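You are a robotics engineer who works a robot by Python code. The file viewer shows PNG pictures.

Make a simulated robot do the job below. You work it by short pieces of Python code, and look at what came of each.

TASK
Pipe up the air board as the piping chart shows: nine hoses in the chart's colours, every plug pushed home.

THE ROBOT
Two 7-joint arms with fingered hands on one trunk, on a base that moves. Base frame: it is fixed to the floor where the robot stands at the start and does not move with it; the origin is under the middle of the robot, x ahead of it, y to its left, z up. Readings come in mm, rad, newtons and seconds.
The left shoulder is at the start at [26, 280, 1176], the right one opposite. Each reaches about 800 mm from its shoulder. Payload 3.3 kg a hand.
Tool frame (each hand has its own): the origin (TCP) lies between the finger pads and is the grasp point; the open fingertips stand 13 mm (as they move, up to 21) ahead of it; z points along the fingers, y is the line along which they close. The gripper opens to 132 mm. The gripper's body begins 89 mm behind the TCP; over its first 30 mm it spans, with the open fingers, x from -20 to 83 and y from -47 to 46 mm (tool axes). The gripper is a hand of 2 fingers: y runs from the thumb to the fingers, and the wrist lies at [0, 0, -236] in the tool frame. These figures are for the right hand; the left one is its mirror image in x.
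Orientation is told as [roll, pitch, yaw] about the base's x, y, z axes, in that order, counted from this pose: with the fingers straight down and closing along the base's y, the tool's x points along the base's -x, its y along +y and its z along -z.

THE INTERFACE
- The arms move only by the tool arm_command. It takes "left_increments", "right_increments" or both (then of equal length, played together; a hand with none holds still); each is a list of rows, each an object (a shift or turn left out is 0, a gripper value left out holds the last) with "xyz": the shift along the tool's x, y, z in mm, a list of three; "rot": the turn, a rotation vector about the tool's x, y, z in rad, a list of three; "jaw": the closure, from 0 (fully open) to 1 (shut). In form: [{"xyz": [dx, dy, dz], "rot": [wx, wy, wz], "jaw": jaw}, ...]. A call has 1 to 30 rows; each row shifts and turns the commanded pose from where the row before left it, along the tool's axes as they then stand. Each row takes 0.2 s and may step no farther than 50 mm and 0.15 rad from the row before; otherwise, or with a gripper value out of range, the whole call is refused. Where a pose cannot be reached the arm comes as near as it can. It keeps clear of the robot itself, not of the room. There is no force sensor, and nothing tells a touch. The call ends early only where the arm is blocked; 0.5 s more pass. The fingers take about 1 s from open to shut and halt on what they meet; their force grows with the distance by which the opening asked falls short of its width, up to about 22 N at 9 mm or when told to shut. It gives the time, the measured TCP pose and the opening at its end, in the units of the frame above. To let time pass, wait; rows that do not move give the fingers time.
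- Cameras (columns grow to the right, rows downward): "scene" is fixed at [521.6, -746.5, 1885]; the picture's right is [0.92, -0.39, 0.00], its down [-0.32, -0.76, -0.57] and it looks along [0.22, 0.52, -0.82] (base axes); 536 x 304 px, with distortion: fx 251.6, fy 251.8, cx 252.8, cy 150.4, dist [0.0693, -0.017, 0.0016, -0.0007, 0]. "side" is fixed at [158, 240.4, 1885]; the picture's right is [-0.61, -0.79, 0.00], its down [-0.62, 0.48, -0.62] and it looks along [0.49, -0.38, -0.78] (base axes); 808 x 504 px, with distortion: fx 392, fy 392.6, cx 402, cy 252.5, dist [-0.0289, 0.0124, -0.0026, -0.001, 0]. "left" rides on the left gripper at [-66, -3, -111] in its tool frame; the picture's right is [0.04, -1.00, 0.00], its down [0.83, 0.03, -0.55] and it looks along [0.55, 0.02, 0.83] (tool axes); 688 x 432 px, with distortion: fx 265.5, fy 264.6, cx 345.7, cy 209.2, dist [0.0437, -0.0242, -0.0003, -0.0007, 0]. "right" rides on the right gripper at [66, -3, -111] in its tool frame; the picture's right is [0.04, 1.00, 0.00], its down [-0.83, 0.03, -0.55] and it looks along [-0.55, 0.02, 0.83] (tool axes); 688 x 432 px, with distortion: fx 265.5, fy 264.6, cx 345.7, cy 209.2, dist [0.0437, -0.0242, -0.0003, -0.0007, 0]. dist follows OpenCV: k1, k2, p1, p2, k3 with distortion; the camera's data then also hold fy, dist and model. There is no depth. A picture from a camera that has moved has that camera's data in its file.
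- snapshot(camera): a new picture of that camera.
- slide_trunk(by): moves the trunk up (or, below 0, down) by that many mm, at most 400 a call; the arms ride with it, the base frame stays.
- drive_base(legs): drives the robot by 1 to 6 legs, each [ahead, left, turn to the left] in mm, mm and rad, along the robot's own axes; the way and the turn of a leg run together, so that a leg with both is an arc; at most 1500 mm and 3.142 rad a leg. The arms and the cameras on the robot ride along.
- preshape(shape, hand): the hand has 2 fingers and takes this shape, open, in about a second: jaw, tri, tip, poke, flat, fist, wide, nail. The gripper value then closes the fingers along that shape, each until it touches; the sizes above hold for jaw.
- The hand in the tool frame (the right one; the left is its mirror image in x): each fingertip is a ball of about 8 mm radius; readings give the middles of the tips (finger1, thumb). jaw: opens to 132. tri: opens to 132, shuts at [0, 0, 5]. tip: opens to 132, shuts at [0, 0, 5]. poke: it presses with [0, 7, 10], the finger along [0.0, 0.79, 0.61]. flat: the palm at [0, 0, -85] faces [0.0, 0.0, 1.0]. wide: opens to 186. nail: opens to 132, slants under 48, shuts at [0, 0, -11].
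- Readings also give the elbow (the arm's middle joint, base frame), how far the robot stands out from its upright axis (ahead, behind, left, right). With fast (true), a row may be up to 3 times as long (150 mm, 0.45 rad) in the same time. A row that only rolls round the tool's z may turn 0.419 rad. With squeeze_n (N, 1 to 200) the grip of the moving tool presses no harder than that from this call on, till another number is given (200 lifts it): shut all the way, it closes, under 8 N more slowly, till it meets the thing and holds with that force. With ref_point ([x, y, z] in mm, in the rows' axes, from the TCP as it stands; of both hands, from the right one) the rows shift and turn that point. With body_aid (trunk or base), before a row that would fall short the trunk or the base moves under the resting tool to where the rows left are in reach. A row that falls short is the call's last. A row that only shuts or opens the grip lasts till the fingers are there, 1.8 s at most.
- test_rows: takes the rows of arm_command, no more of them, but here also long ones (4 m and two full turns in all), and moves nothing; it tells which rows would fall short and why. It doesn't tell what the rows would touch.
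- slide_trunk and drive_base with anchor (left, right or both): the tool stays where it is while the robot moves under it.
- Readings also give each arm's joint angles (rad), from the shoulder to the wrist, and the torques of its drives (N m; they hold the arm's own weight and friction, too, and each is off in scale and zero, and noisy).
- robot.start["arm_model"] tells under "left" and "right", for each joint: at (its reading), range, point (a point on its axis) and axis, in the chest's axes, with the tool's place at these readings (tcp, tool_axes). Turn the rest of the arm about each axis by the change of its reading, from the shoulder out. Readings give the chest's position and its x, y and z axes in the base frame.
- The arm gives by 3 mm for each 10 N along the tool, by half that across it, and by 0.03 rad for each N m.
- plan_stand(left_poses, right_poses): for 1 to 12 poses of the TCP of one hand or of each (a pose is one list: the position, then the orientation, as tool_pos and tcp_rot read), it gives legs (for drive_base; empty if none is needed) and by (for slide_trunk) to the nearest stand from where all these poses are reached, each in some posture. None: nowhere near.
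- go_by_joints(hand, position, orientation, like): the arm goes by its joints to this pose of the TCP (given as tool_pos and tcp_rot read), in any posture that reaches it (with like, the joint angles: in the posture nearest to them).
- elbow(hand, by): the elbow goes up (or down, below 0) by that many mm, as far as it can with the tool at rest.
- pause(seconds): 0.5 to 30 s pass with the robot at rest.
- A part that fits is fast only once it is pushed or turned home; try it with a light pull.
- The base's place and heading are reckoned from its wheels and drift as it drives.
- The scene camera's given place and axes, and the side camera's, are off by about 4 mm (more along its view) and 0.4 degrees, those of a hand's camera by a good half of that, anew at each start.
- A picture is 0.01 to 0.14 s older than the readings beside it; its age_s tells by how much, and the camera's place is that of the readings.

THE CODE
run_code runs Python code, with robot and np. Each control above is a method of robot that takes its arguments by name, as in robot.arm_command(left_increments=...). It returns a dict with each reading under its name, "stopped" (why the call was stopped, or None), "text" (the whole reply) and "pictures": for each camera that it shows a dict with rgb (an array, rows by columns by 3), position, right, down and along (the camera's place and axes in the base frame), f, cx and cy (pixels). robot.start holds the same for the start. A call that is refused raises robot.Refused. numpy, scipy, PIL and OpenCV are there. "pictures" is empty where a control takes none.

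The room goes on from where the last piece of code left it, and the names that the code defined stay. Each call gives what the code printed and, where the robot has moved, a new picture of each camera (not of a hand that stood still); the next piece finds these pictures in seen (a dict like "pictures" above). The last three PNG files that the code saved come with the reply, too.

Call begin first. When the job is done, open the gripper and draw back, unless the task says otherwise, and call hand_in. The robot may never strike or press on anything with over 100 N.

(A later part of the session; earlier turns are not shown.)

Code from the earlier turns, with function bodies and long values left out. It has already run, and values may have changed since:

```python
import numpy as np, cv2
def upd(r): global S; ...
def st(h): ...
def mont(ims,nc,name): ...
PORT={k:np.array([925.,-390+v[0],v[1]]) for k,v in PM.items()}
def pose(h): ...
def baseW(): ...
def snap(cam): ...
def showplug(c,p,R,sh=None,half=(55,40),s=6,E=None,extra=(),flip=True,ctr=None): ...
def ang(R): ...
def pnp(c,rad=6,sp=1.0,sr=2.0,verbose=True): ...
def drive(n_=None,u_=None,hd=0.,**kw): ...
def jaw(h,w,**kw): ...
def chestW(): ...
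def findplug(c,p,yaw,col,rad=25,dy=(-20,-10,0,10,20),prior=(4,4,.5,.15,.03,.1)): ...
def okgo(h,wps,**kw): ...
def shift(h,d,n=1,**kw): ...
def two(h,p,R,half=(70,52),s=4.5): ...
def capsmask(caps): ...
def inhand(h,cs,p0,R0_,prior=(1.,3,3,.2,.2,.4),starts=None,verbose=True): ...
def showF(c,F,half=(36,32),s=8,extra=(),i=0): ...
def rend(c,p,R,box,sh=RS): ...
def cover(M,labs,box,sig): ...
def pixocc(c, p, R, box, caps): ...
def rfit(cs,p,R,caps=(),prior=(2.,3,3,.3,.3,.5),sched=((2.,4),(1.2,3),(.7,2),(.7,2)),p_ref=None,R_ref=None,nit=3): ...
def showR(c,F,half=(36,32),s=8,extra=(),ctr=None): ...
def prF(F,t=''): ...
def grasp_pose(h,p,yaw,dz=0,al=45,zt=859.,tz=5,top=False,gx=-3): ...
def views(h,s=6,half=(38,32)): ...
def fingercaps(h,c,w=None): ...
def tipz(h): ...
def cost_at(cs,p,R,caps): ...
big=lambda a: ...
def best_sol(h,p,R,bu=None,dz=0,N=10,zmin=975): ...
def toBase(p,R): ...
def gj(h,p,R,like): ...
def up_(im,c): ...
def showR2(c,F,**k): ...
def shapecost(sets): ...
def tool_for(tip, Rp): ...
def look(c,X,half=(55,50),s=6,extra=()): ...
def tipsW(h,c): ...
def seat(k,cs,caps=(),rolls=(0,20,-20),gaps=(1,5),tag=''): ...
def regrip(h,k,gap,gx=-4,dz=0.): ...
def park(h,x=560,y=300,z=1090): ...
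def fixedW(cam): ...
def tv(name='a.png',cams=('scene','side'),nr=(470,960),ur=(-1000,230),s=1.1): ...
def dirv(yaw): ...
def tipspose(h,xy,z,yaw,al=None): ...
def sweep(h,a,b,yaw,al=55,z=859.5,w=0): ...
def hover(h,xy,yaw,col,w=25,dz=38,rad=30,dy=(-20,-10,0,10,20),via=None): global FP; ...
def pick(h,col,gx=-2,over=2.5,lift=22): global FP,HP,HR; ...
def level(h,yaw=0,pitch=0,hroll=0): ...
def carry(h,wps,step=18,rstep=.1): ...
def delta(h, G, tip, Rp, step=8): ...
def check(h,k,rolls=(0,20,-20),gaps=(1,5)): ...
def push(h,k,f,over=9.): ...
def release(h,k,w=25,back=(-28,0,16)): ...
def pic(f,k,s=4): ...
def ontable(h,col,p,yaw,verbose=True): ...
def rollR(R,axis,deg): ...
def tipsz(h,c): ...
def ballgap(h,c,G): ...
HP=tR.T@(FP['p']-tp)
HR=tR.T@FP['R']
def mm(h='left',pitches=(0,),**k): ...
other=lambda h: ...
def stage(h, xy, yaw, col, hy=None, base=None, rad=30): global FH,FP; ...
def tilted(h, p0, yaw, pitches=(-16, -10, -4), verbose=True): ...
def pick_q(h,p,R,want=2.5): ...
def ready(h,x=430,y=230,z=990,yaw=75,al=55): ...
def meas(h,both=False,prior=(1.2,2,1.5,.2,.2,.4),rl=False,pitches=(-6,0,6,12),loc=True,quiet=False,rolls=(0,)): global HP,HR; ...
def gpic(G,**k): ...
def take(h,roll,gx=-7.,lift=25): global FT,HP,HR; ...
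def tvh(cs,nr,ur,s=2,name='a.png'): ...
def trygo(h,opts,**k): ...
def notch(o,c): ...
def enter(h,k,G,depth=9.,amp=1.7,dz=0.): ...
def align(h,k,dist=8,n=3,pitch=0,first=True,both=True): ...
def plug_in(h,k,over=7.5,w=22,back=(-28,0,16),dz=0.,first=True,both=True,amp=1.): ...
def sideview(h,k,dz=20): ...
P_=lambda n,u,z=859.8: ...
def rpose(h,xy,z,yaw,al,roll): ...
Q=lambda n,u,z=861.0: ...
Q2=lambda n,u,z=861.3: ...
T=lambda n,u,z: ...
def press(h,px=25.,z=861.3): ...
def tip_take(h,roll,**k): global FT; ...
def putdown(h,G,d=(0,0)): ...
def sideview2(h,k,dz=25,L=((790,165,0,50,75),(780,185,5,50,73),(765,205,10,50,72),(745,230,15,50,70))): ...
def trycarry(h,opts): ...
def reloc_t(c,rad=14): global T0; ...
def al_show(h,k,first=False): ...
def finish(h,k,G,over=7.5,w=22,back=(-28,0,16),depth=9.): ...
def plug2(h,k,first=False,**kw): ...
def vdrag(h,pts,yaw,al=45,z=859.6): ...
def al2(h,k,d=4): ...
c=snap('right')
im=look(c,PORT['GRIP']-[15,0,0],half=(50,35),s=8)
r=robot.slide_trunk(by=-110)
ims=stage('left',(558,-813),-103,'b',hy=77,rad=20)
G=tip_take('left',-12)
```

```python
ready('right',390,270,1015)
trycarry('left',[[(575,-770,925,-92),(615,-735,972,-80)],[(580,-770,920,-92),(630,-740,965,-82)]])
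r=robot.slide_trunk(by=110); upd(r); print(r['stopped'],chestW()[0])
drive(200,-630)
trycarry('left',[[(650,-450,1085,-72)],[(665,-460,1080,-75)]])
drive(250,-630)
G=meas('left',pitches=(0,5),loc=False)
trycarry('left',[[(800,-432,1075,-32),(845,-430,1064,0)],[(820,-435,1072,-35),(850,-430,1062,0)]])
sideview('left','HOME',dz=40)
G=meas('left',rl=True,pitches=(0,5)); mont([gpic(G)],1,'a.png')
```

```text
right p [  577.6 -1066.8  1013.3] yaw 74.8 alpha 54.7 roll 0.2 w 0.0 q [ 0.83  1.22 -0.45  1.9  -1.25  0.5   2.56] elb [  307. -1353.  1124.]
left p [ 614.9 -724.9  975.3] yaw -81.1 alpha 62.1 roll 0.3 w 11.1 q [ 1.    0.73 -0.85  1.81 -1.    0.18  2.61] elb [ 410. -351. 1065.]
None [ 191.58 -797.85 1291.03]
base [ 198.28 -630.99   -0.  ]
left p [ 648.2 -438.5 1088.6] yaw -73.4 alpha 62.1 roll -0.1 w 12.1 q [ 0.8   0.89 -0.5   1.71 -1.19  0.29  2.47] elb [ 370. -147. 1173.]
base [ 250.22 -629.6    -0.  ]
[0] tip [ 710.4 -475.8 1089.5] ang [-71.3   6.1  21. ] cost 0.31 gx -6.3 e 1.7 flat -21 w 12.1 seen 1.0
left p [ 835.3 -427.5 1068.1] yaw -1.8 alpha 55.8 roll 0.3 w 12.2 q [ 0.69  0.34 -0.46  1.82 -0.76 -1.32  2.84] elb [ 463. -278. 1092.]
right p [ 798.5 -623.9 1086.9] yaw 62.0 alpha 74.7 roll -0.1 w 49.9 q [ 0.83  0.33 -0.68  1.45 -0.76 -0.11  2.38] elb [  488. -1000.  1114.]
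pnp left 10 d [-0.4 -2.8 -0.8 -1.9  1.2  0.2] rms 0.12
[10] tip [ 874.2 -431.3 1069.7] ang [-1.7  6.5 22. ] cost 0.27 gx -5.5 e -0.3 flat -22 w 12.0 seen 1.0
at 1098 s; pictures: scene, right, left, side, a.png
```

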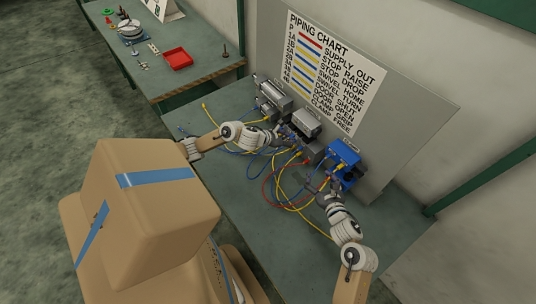

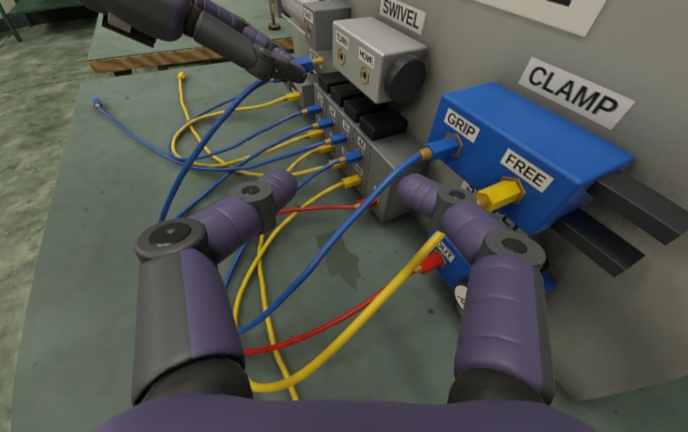

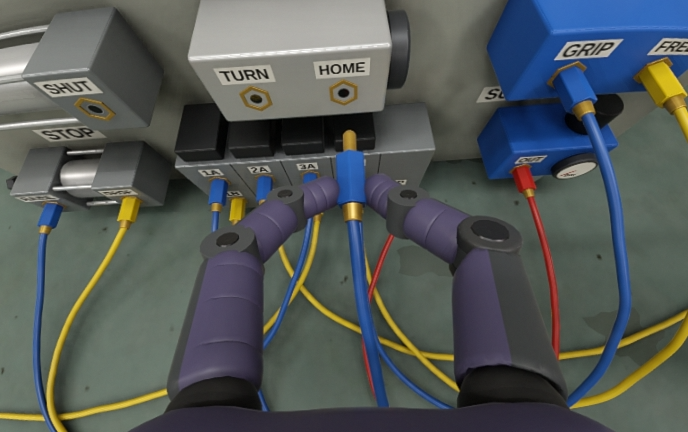

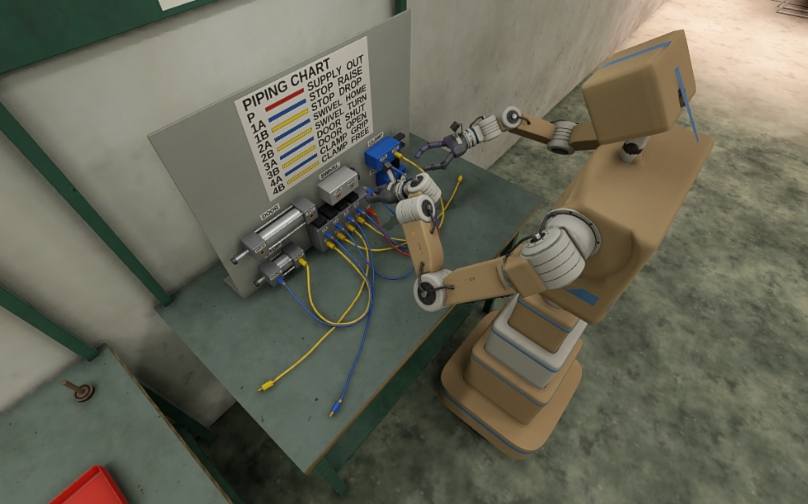

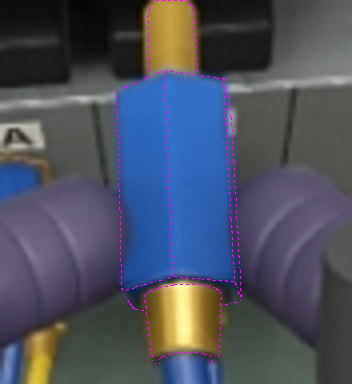

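```python
G=al2('left','HOME');st('left')
```

```text
[10] tip [ 874.3 -431.3 1069.3] ang [-1.7  6.1 23.6] cost 0.29 gx -5.5 e -0.1 flat -24 w 12.0 seen 1.0
[7] tip [ 914.4 -430.6 1045.7] ang [ 0.6  0.5 23.5] cost 0.23 gx -5.6 e -0.0 flat -24 w 12.0 seen 1.0
[7] tip [ 914.4 -430.6 1045.7] ang [ 0.5  0.4 23.6] cost 0.25 gx -5.6 e -0.1 flat -24 w 12.0 seen 1.0
[5] tip [ 921.6 -429.3 1045.9] ang [ 0.7  1.6 22.8] cost 0.23 gx -5.9 e 0.6 flat -23 w 12.0 seen 1.0
[['SHUT', 'TURN', 'turn', 'HOME', 'home'], ['grip', 'free', 'out']]
left p [ 882.2 -430.6 1048.6] yaw -0.3 alpha 49.9 roll -0.1 w 12.0 q [ 0.77  0.21 -0.41  1.52 -0.57 -1.28  2.56] elb [ 486. -308. 1101.]
at 1101 s; pictures: scene, left, side, a.png
```

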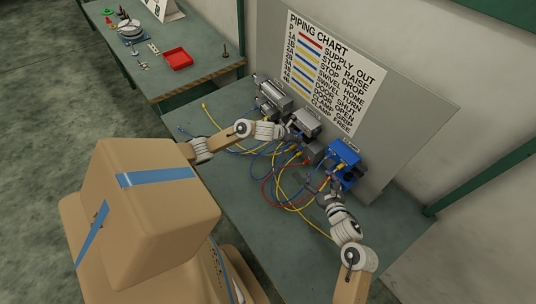

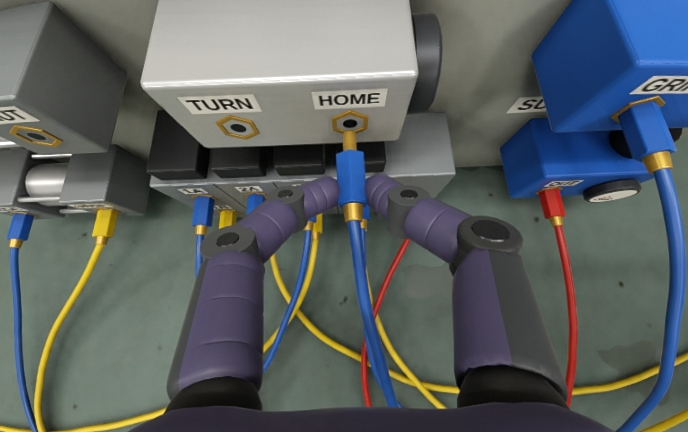

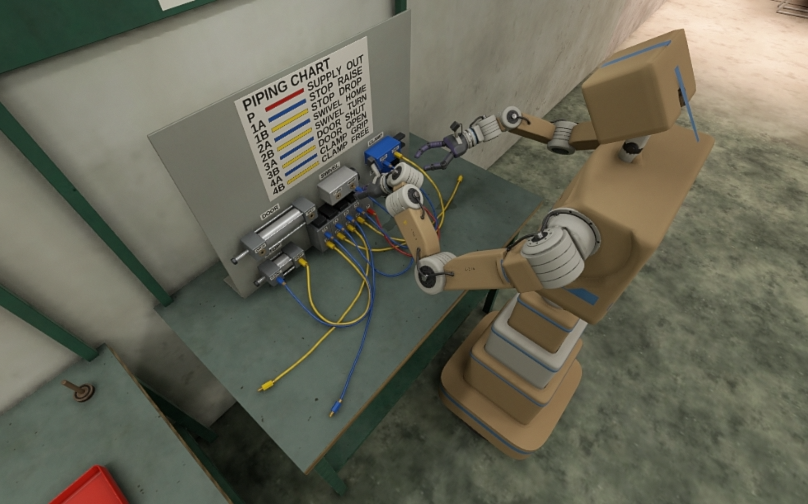

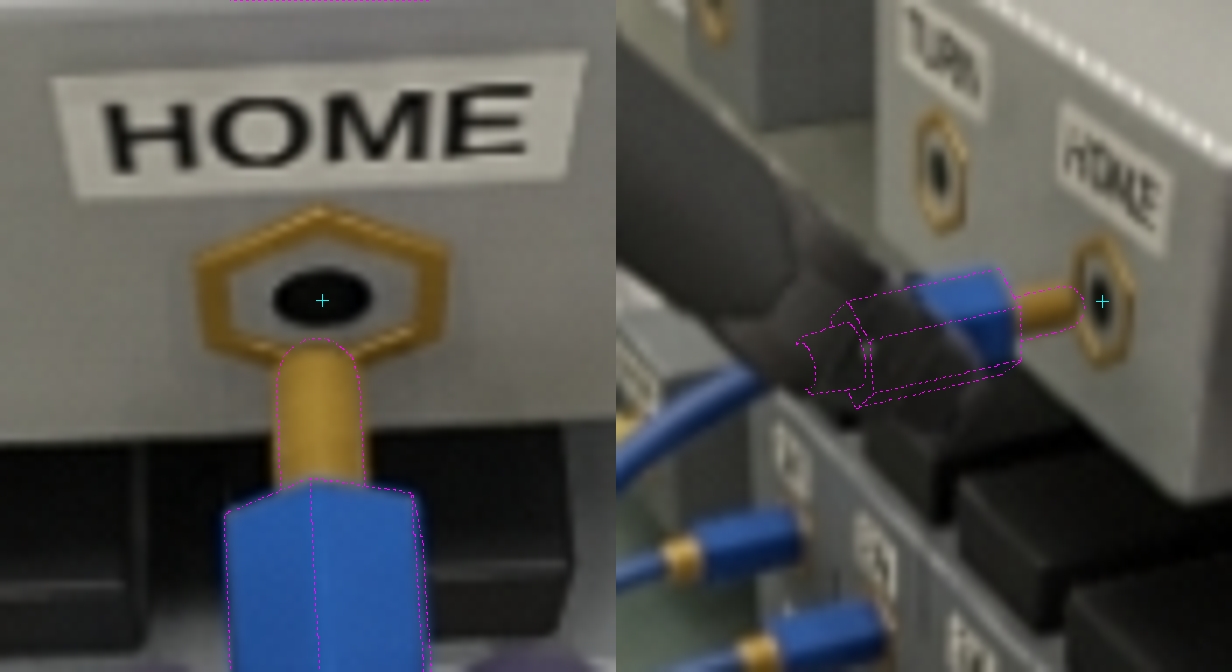

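```python
G['tip']=G['tip']+[-1,0,.4]
finish('left','HOME',G)
```

```text
[4] HOME gap 8.1 off [-0.9 -0. ] ang [ 1.7  0.4 22.6] cost 0.20
    tips-port [-25.9  -0.8  -1.4] w 11.9
[3] HOME gap 0.1 off [-0.4 -0. ] ang [ 0.7 -1.1 23.2] cost 0.31
    tips-port [-16.3  -0.3  -1. ] w 12.9
[5] HOME gap 0.1 off [-0.2  0. ] ang [ 0.1 -0.9 24.4] cost 0.25
    tips-port [-41.9  -1.1  14.6] w 21.9
left p [ 879.6 -430.9 1063.7] yaw -0.6 alpha 49.8 roll -0.1 w 21.9 q [ 0.77  0.17 -0.35  1.54 -0.59 -1.34  2.52] elb [ 487. -318. 1105.]
at 1107 s; pictures: scene, left, side, a.png
```

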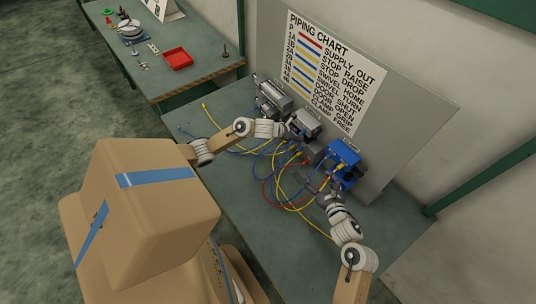

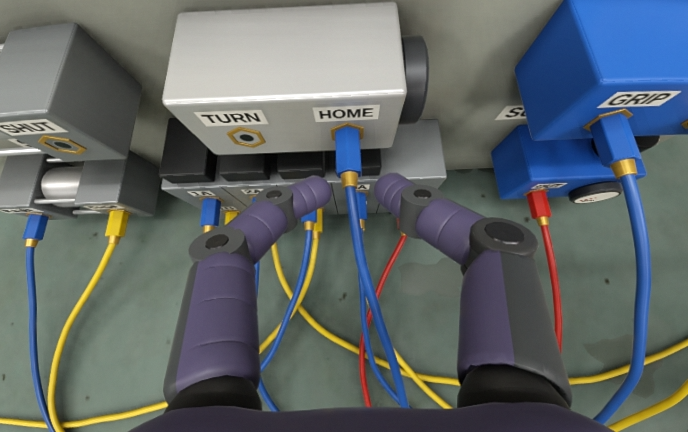

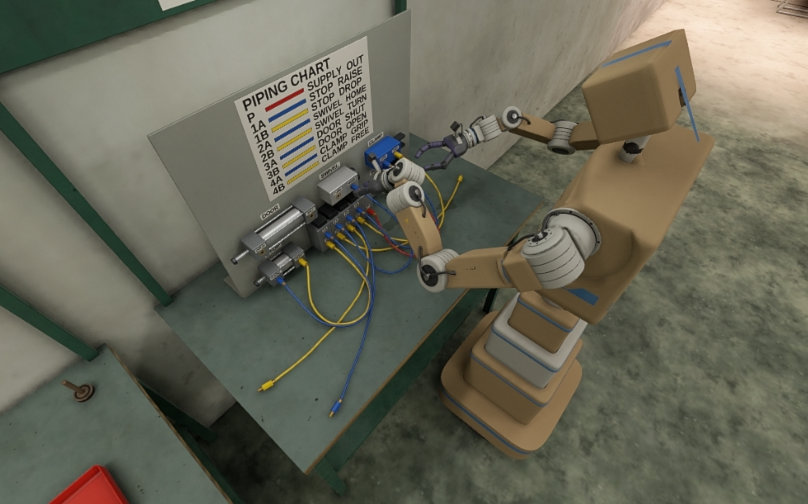

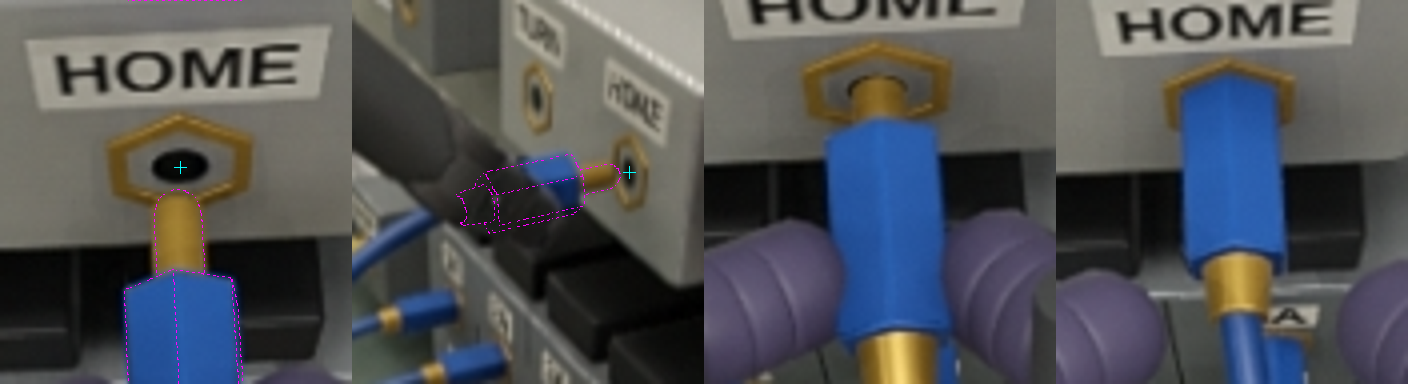

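```python
shift('left',[-25,0,45],2)
c=snap('right');im=look(c,PORT['HOME']-[15,0,0],half=(50,35),s=8);mont([im],1,'b.png')
shift('right',[-20,-20,40],2)
ready('right',390,270,1130); ready('left',350,290,1130)
drive(235,-740); COL='y'
r=robot.slide_trunk(by=-110); upd(r); print(r['stopped'],chestW()[0])
h='right';g=tipspose(h,(765,-850),925,85,48);trygo(h,[[(g[0]+[0,0,v],g[1]),g] for v in(45,20,0)]);st(h)
cl,cr=snap('left'),snap('right')
tvh([cl,cr],(520,900),(-950,-350),s=1.8)
```

```text
right p [ 637.  -901.4 1127.7] yaw 75.3 alpha 55.5 roll 0.1 w 50.4 q [ 0.85  1.21 -0.49  1.87 -1.25  0.53  2.54] elb [  370. -1189.  1237.]
left p [ 600.3 -342.5 1130.1] yaw -74.8 alpha 55.0 roll 0.2 w 22.8 q [ 0.66  1.48 -0.47  2.03 -0.98  0.64  2.62] elb [ 312.  -72. 1278.]
base [ 232.35 -734.39   -0.  ]
None [ 243.95 -737.05 1181.23]
right p [ 767.6 -853.8  929.9] yaw 84.9 alpha 48.2 roll -0.0 w 50.4 q [ 1.44  0.42 -1.3   0.87 -1.2   0.48  2.15] elb [  530. -1122.  1147.]
at 1120 s; pictures: scene, right, left, side, b.png, a.png
```

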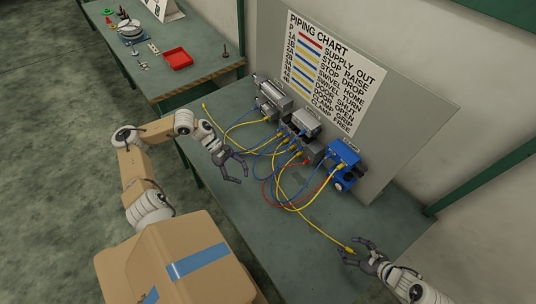

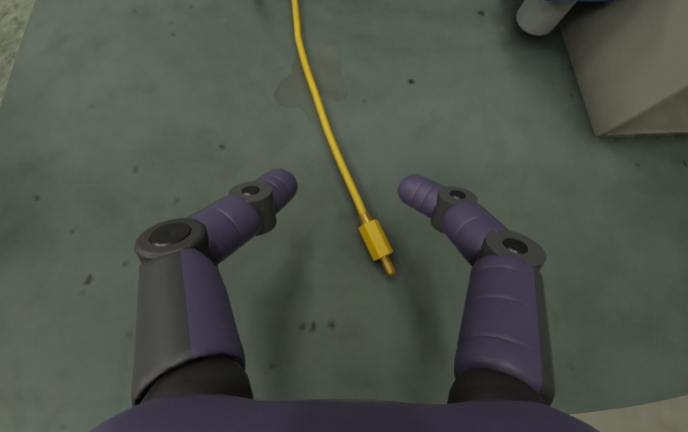

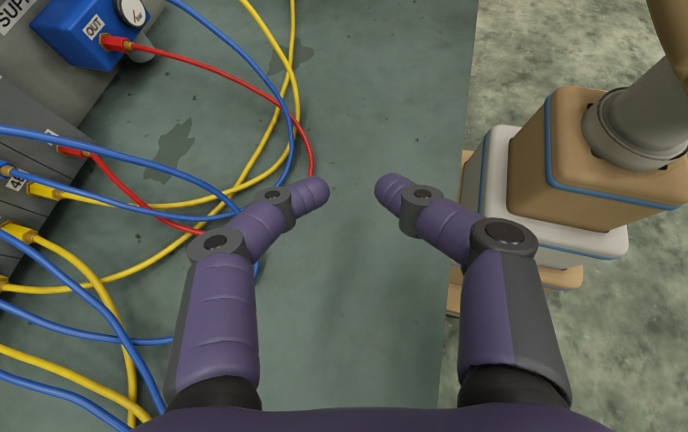

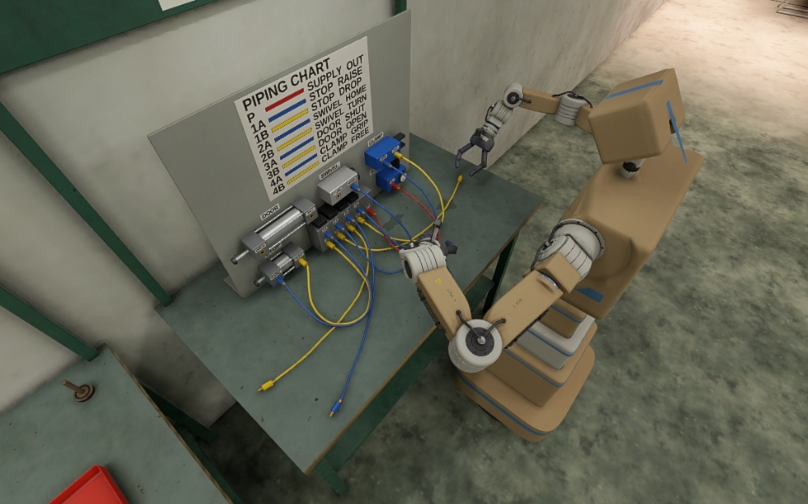

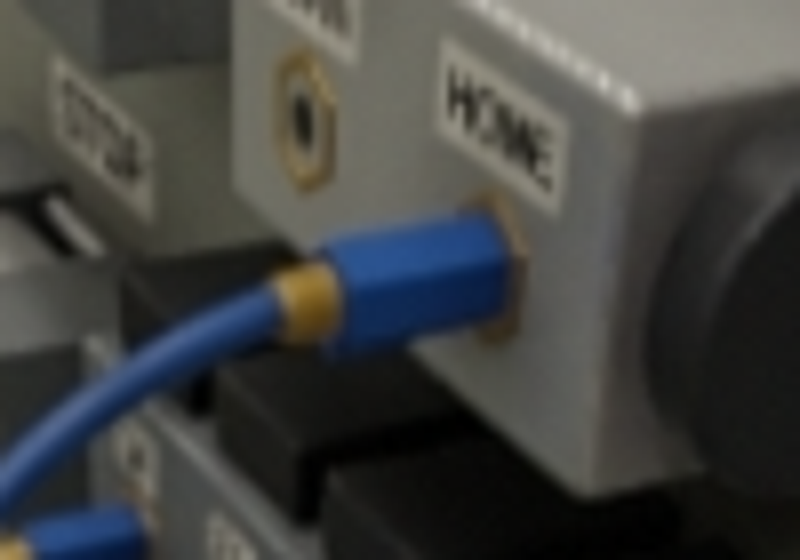

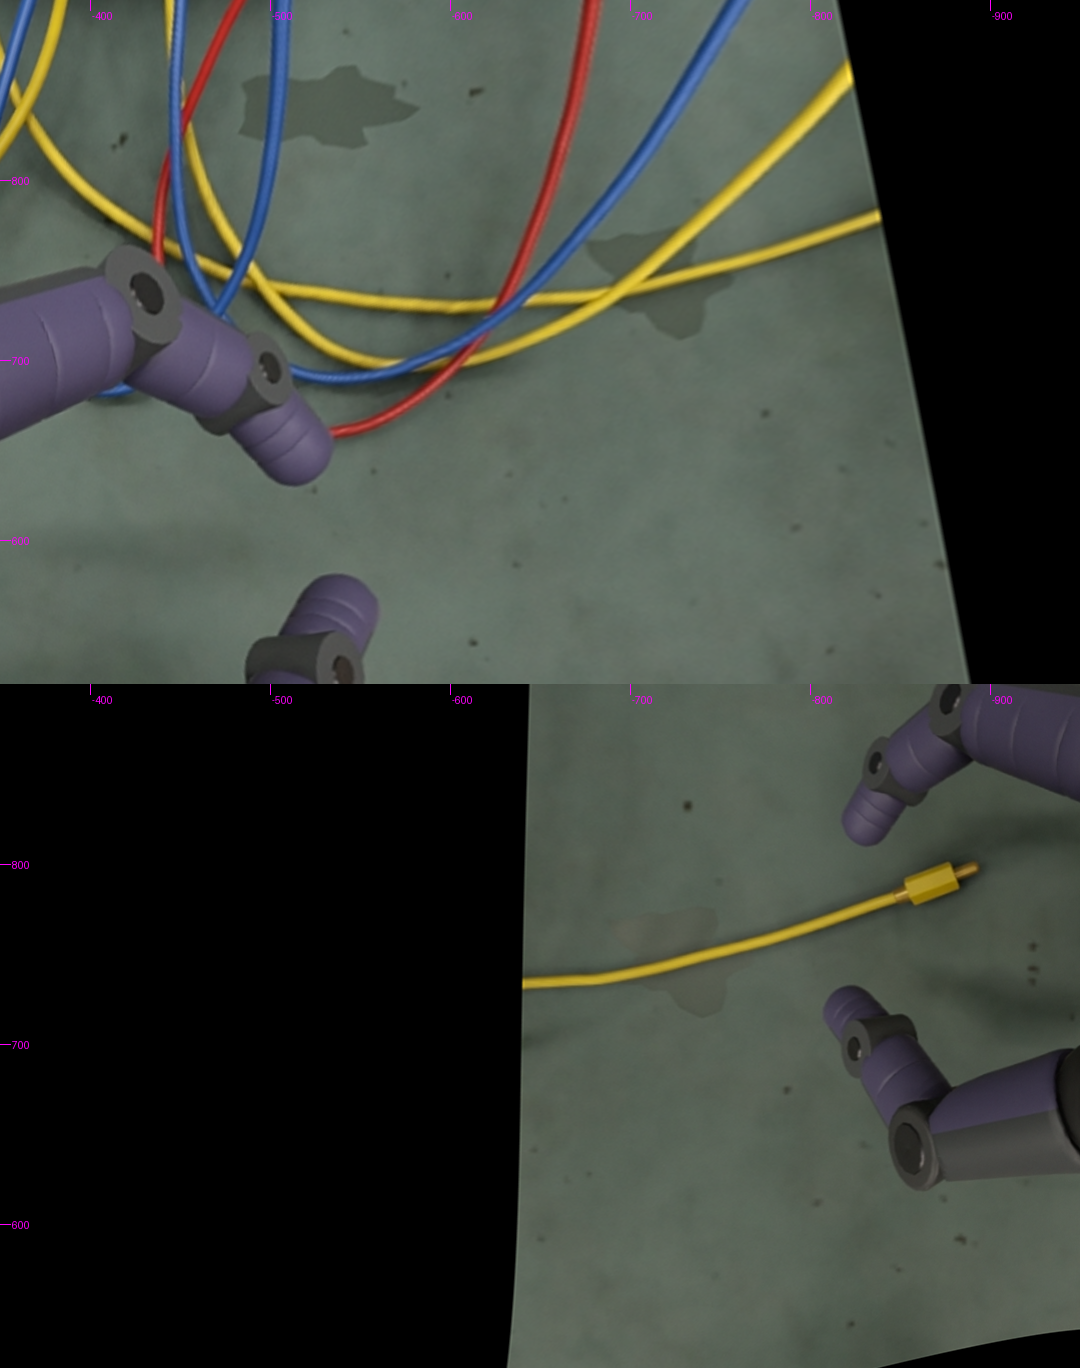

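```python
open('lib18.py','w').write('''
def vdrag(h,pts,yaw,al=45,z=859.6,step=8):
    T=lambda xy,z_:tipspose(h,xy,z_,yaw,al);a=pts[0]
    jaw(h,0,squeeze_n=10);okgo(h,[T(a,885)],fine=1)
    c=pnp(snap(h),verbose=False);o=tipsW(h,c)-[a[0],a[1],885];print('off',o.round(1))
    P=[np.array(p)-o[:2] for p in pts];z=z-o[2]
    okgo(h,[(*T(P[0],z+8),10),(*T(P[0],z),3)])
    for p in P[1:]: okgo(h,[(*T(p,z),step)])
    okgo(h,[(*T(P[-1],905),15)])
''');exec(compile(open('lib18.py').read(),'lib18.py','exec'))
vdrag('right',[(765.5,-802),(680,-795),(605,-770),(598,-745)],88,al=48)
okgo(h,[tipspose(h,(605,-850),925,85,50)])
cl,cr=snap('left'),snap('right')
tvh([cl,cr],(520,900),(-950,-350),s=1.8)
```

```text
off [-0.7 -0.6 -1.5]
at 1135 s; pictures: scene, right, side, a.png
```

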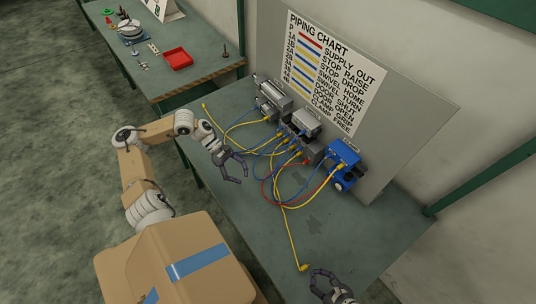

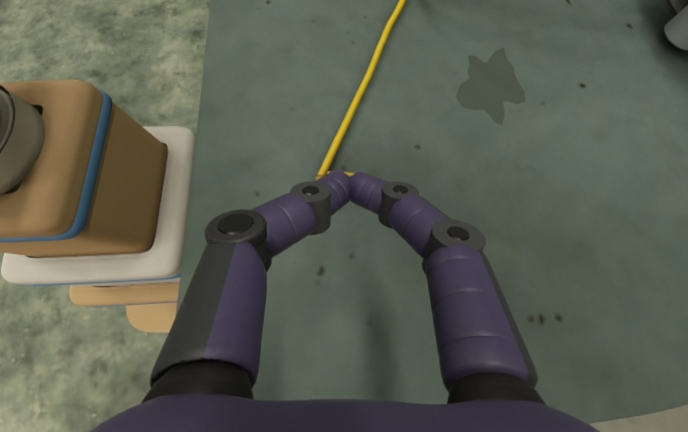

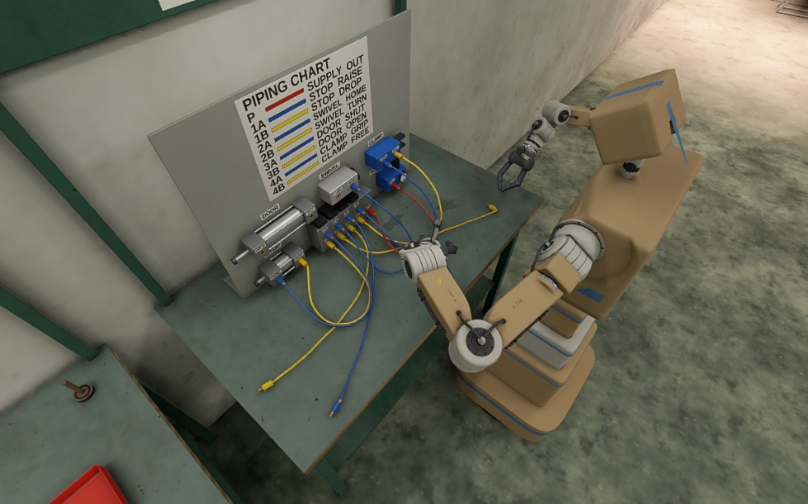

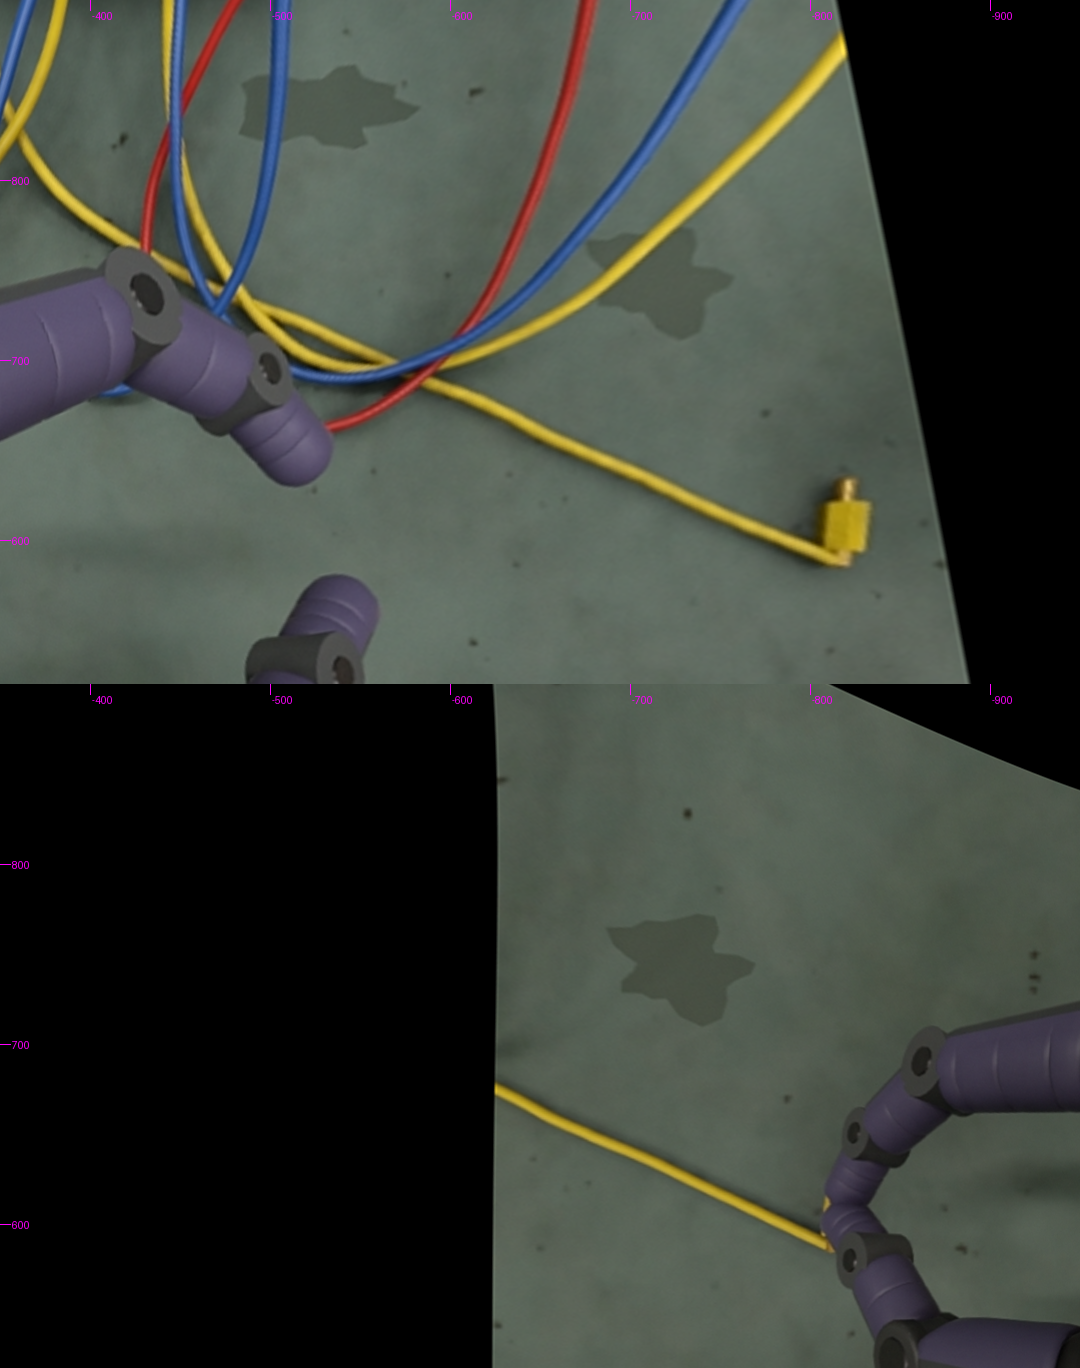

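```python
ready('right',390,280,1010)
drive(205,-820)
h='left';g=tipspose('left',(612,-765),915,-90,55)
trygo('left',[[(g[0]+[0,0,v],g[1]),g] for v in(45,20,0)]); jaw('left',0,squeeze_n=5)
c=snap('left'); FP=findplug(c,(608,-817,857),0,'y',rad=25,prior=(4,4,.03,.15,.01,.1))
piv=FP['p']-21*dirv(ang(FP['R'])[0]);print(piv)
P_=lambda dn,du,z=859.8:tipspose(h,(piv[0]+dn,piv[1]+du),z,-90,55)
A=P_(46,24);okgo(h,[(A[0]+[0,0,25],A[1])],fine=1)
okgo(h,[(A[0],A[1],10),(*P_(43,-20),8),(*P_(33,-39),8),(*P_(25,-52),8),(*P_(34,-52,900),20),(*P_(10,30,910),25)])
c=snap(h); FP=findplug(c,piv+[2,-21,0],-80,'y',rad=30,dy=(-30,-20,-10,0,10,20,30),prior=(4,4,.03,.15,.01,.1))
mont([showplug(c,FP['p'],FP['R'],half=(90,70),s=3.5,flip=False)],1,'a.png')
```

```text
right p [  623.8 -1016.3  1007.5] yaw 75.0 alpha 55.2 roll -0.0 w 0.1 q [ 1.02  1.32 -0.79  1.88 -1.06  0.58  2.55] elb [  342. -1301.  1150.]
base [ 205.45 -827.15   -0.01]
plug sc 0.88 [ 605.8 -815.5  857. ] [-7.9 -3.8 -4.3] med 0.19 inl 77/95
[ 584.97 -812.63  857.  ]
plug sc 0.89 [ 589.6 -831.5  857. ] [-89.1   0.2  -0.8] med 0.18 inl 62/73
at 1147 s; pictures: scene, right, left, side, a.png
```

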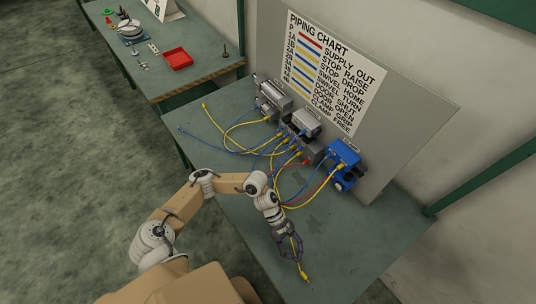

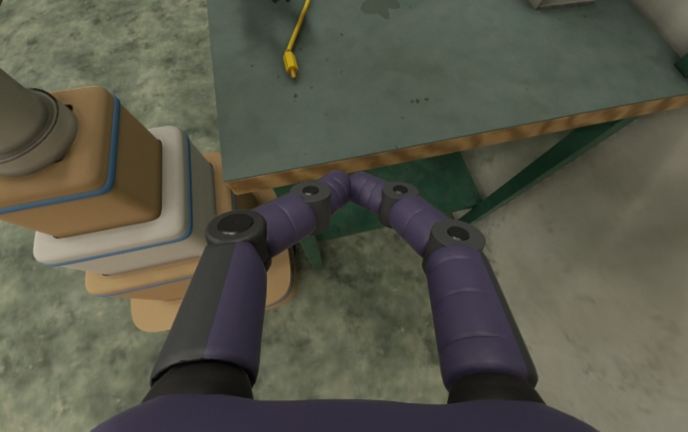

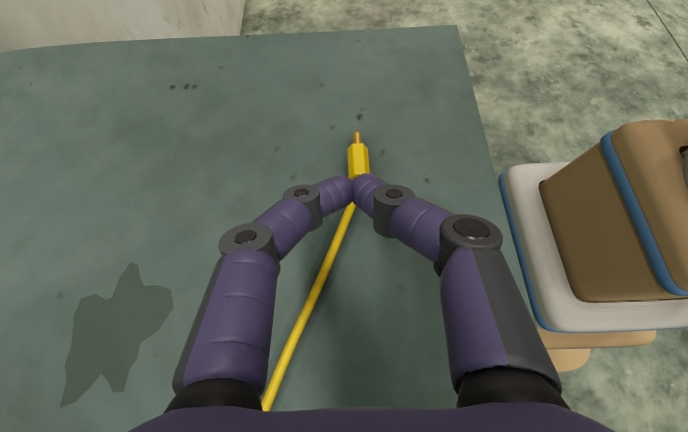

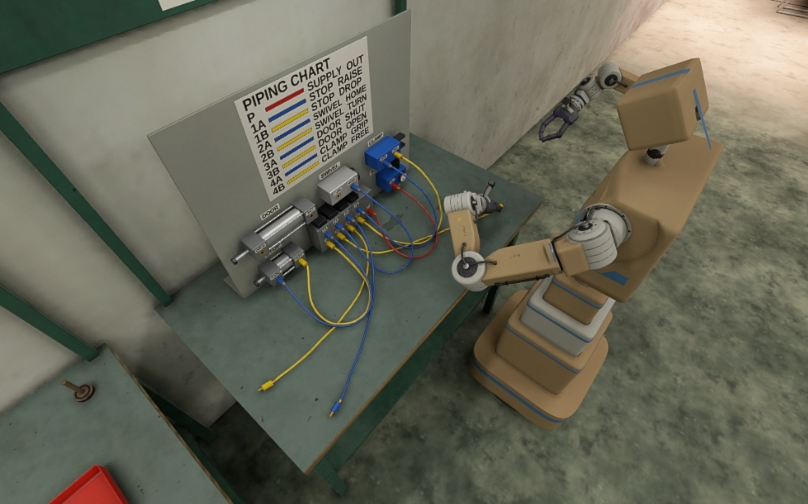

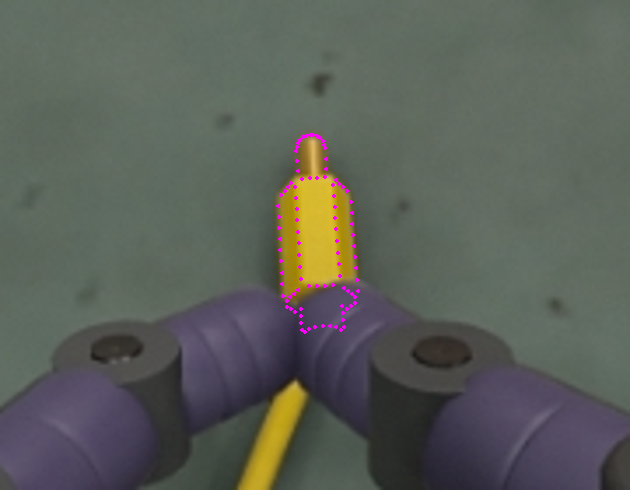

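```python
ims=stage('left',(590,-832),-89,'y',rad=15); mont(ims,2,'b.png')
G=tip_take('left',-12)
```

```text
plug sc 0.93 [ 588.8 -832.3  857. ] [-89.3  -0.6   0.4] med 0.19 inl 76/97
plug sc 0.93 [ 589.5 -834.   857. ] [-88.9  -1.2   2. ] med 0.18 inl 67/84
left p [ 590.3 -805.7  903.9] yaw -89.2 alpha 52.3 roll -0.1 w 21.9 q [ 0.96  0.53 -0.93  1.77 -1.15 -0.01  2.53] elb [ 449. -428. 1039.]
right p [ 588.5 -889.5  898.3] yaw 90.8 alpha 50.0 roll 0.0 w 0.1 q [ 1.05  0.66 -1.05  1.79 -1.09  0.11  2.51] elb [  444. -1277.  1068.]
notch x 349.0 off 1.5
helper tips [ 588.2 -859.1  861.8] want [ 589.9 -859. ] dtorque [-1.43  0.   -0.41]
tilted [ 589.7 -833.6  860.2] [-93.1 -14.7   0.7] cost 0.22 slide z 1.4
tilted [ 590.6 -833.9  860.3] [-92.6 -15.1  -0.8] cost 0.23 slide z 0.9
tips-target [ 1.4 -0.2  0.6]
[0] tip [ 589.2 -863.4  876.4] ang [-93.3 -12.    6.9] cost 0.20 gx -8.1 e 1.9 flat -19 w 10.3 seen 0.9
[0] tip [ 588.7 -862.6  876.9] ang [-94.  -13.3   7.5] cost 0.25 gx -7.2 e 0.9 flat -19 w 10.3 seen 0.9
at 1166 s; pictures: scene, right, left, side, b.png, a.png
```

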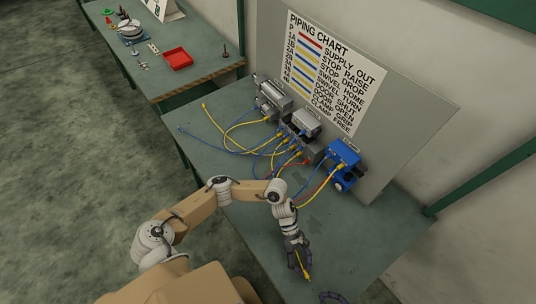

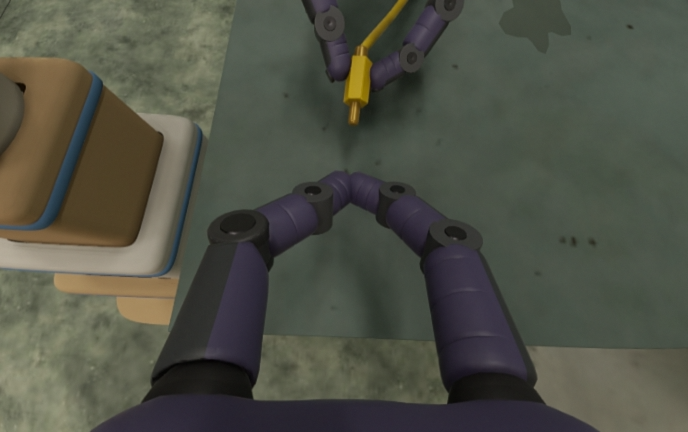

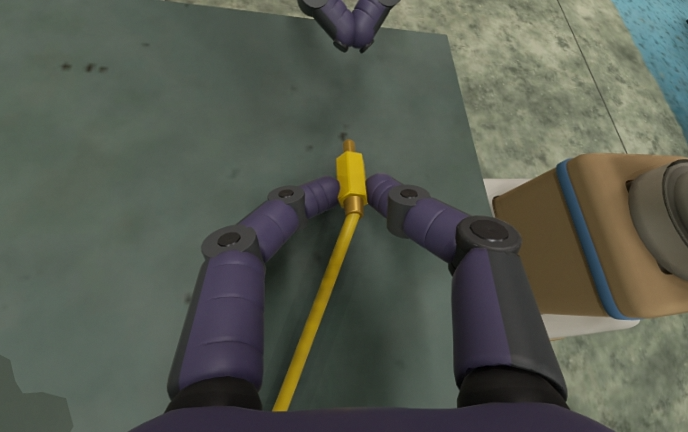

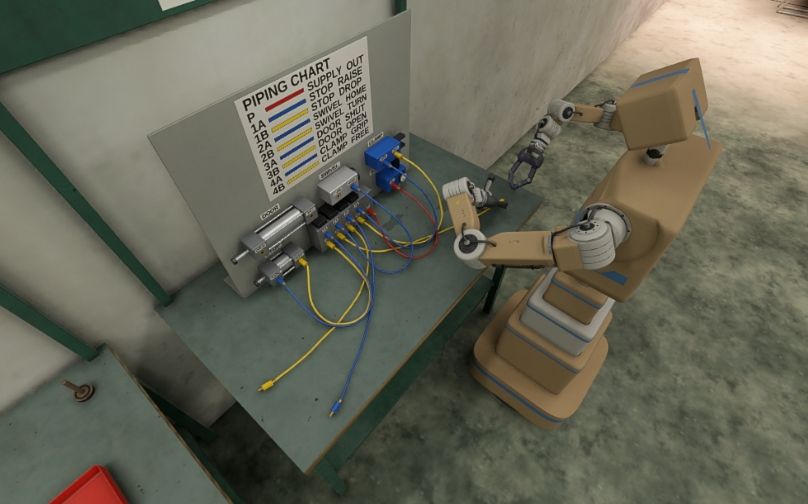

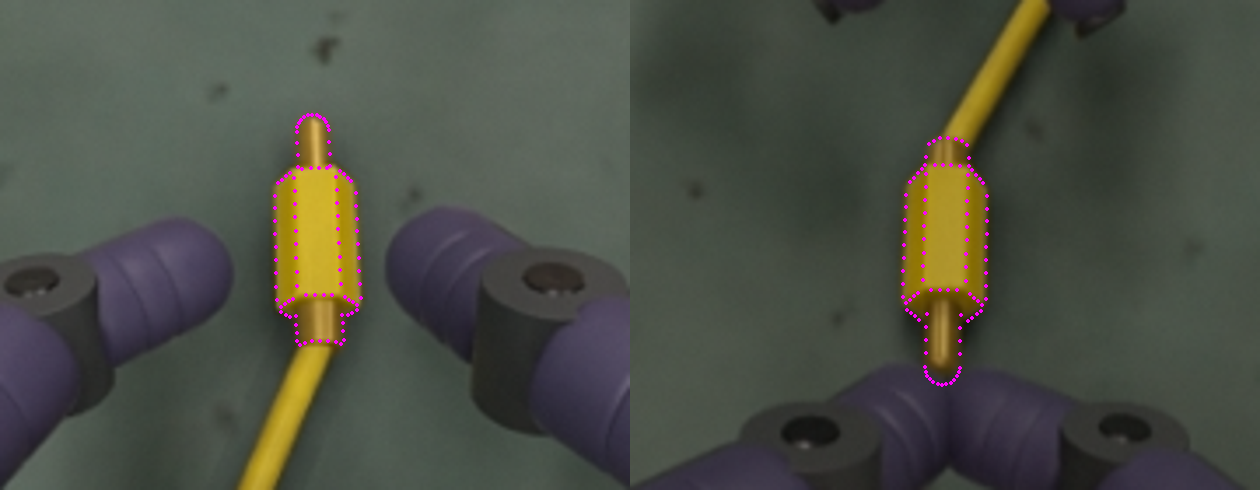

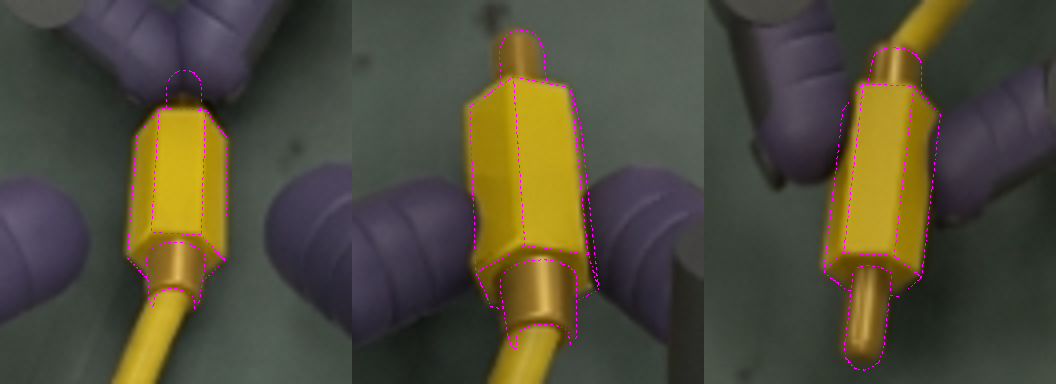

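```python
ready('right',370,270,1015)
carry('left',[(585,-828,897,-95)])
def plugpos(h='left'):
    p,R=pose(h);return p+R@HP
root=np.array([891,-342,890.])
def fer(h='left'):
    p,R=pose(h);return p+R@HP-21*(R@HR)[:,0]
for phi in (43,28,12):
    tgt=root[:2]+538*np.array([-np.cos(np.radians(phi)),-np.sin(np.radians(phi))]);b=baseW();d=tgt-fer()[:2]
    drive(b[0]+d[0],b[1]+d[1]);print(fer().round(0),np.linalg.norm(fer()-root).round(0))
G=meas('left',pitches=(0,5),loc=False)
```

```text
right p [  576.3 -1096.2  1013.5] yaw 75.4 alpha 55.2 roll -0.3 w 0.1 q [ 0.96  1.39 -0.73  2.   -1.    0.58  2.65] elb [  300. -1398.  1155.]
left p [ 586.7 -815.2  897.2] yaw -96.6 alpha 65.1 roll 0.1 w 9.0 q [ 0.89  0.52 -0.94  1.57 -1.04  0.29  2.23] elb [ 441. -430. 1021.]
base [ 117.92 -733.57   -0.  ]
[ 495. -707.  895.] 539.0
base [  34.97 -618.87    0.01]
[ 414. -594.  895.] 540.0
base [ -14.23 -476.75    0.01]
[ 363. -451.  896.] 539.0
[0] tip [ 360.8 -501.2  895.8] ang [-96.4   0.4  18.5] cost 0.26 gx -7.5 e 1.1 flat -18 w 10.7 seen 1.0
at 1177 s; pictures: scene, right, left, side
```

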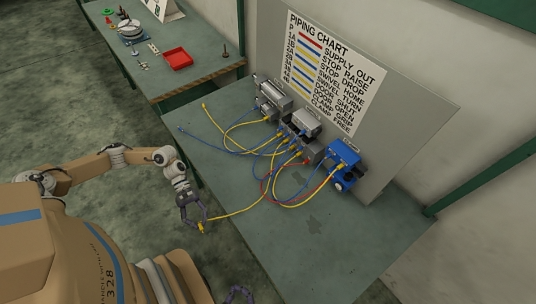

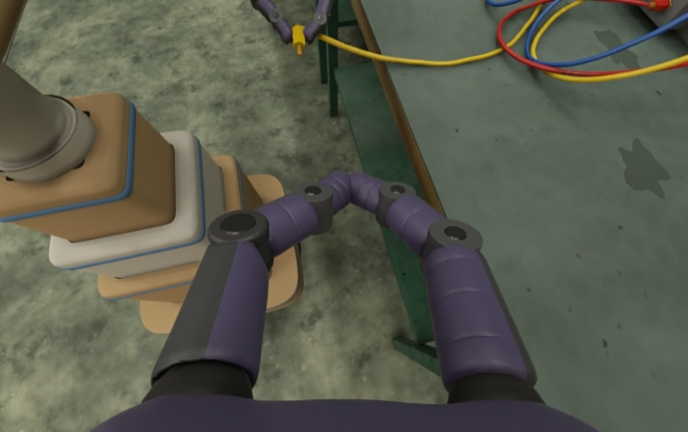

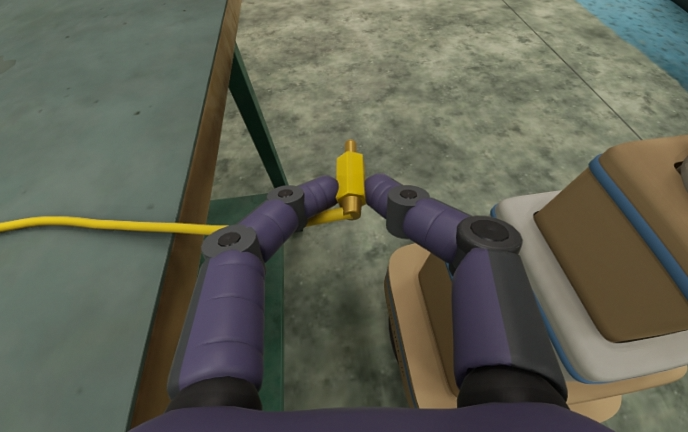

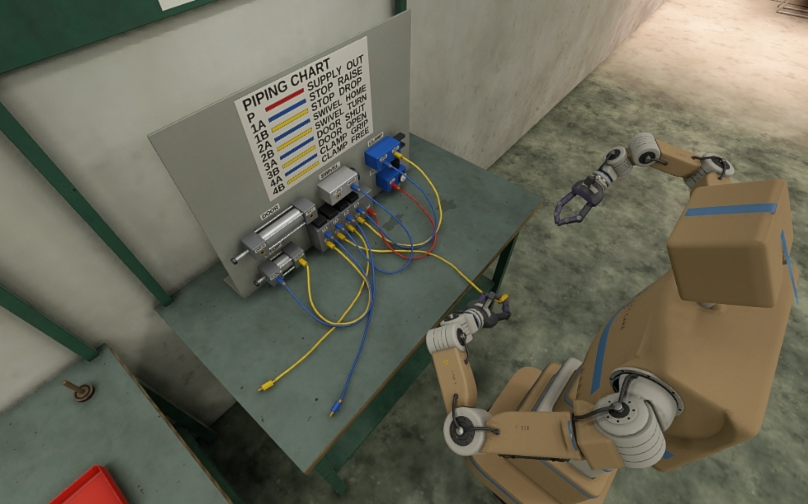

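```python
for phi,rr in ((0,565),(-14,570)):
    tgt=root[:2]+rr*np.array([-np.cos(np.radians(phi)),-np.sin(np.radians(phi))]);b=baseW();d=tgt-fer()[:2]
    drive(b[0]+d[0],b[1]+d[1]);print(fer().round(0),np.linalg.norm(fer()-root).round(0))
G=meas('left',pitches=(0,5),loc=False)
tv(nr=(300,960),ur=(-750,200),s=1.0)
```

```text
base [ -52.72 -360.14   -0.  ]
[ 327. -342.  895.] 564.0
base [ -39.62 -222.26    0.  ]
[ 338. -202.  896.] 570.0
[0] tip [ 333.  -251.3  896.6] ang [-96.9   0.2  18.9] cost 0.26 gx -7.1 e 0.6 flat -19 w 10.7 seen 1.0
at 1185 s; pictures: scene, right, left, side, a.png
```

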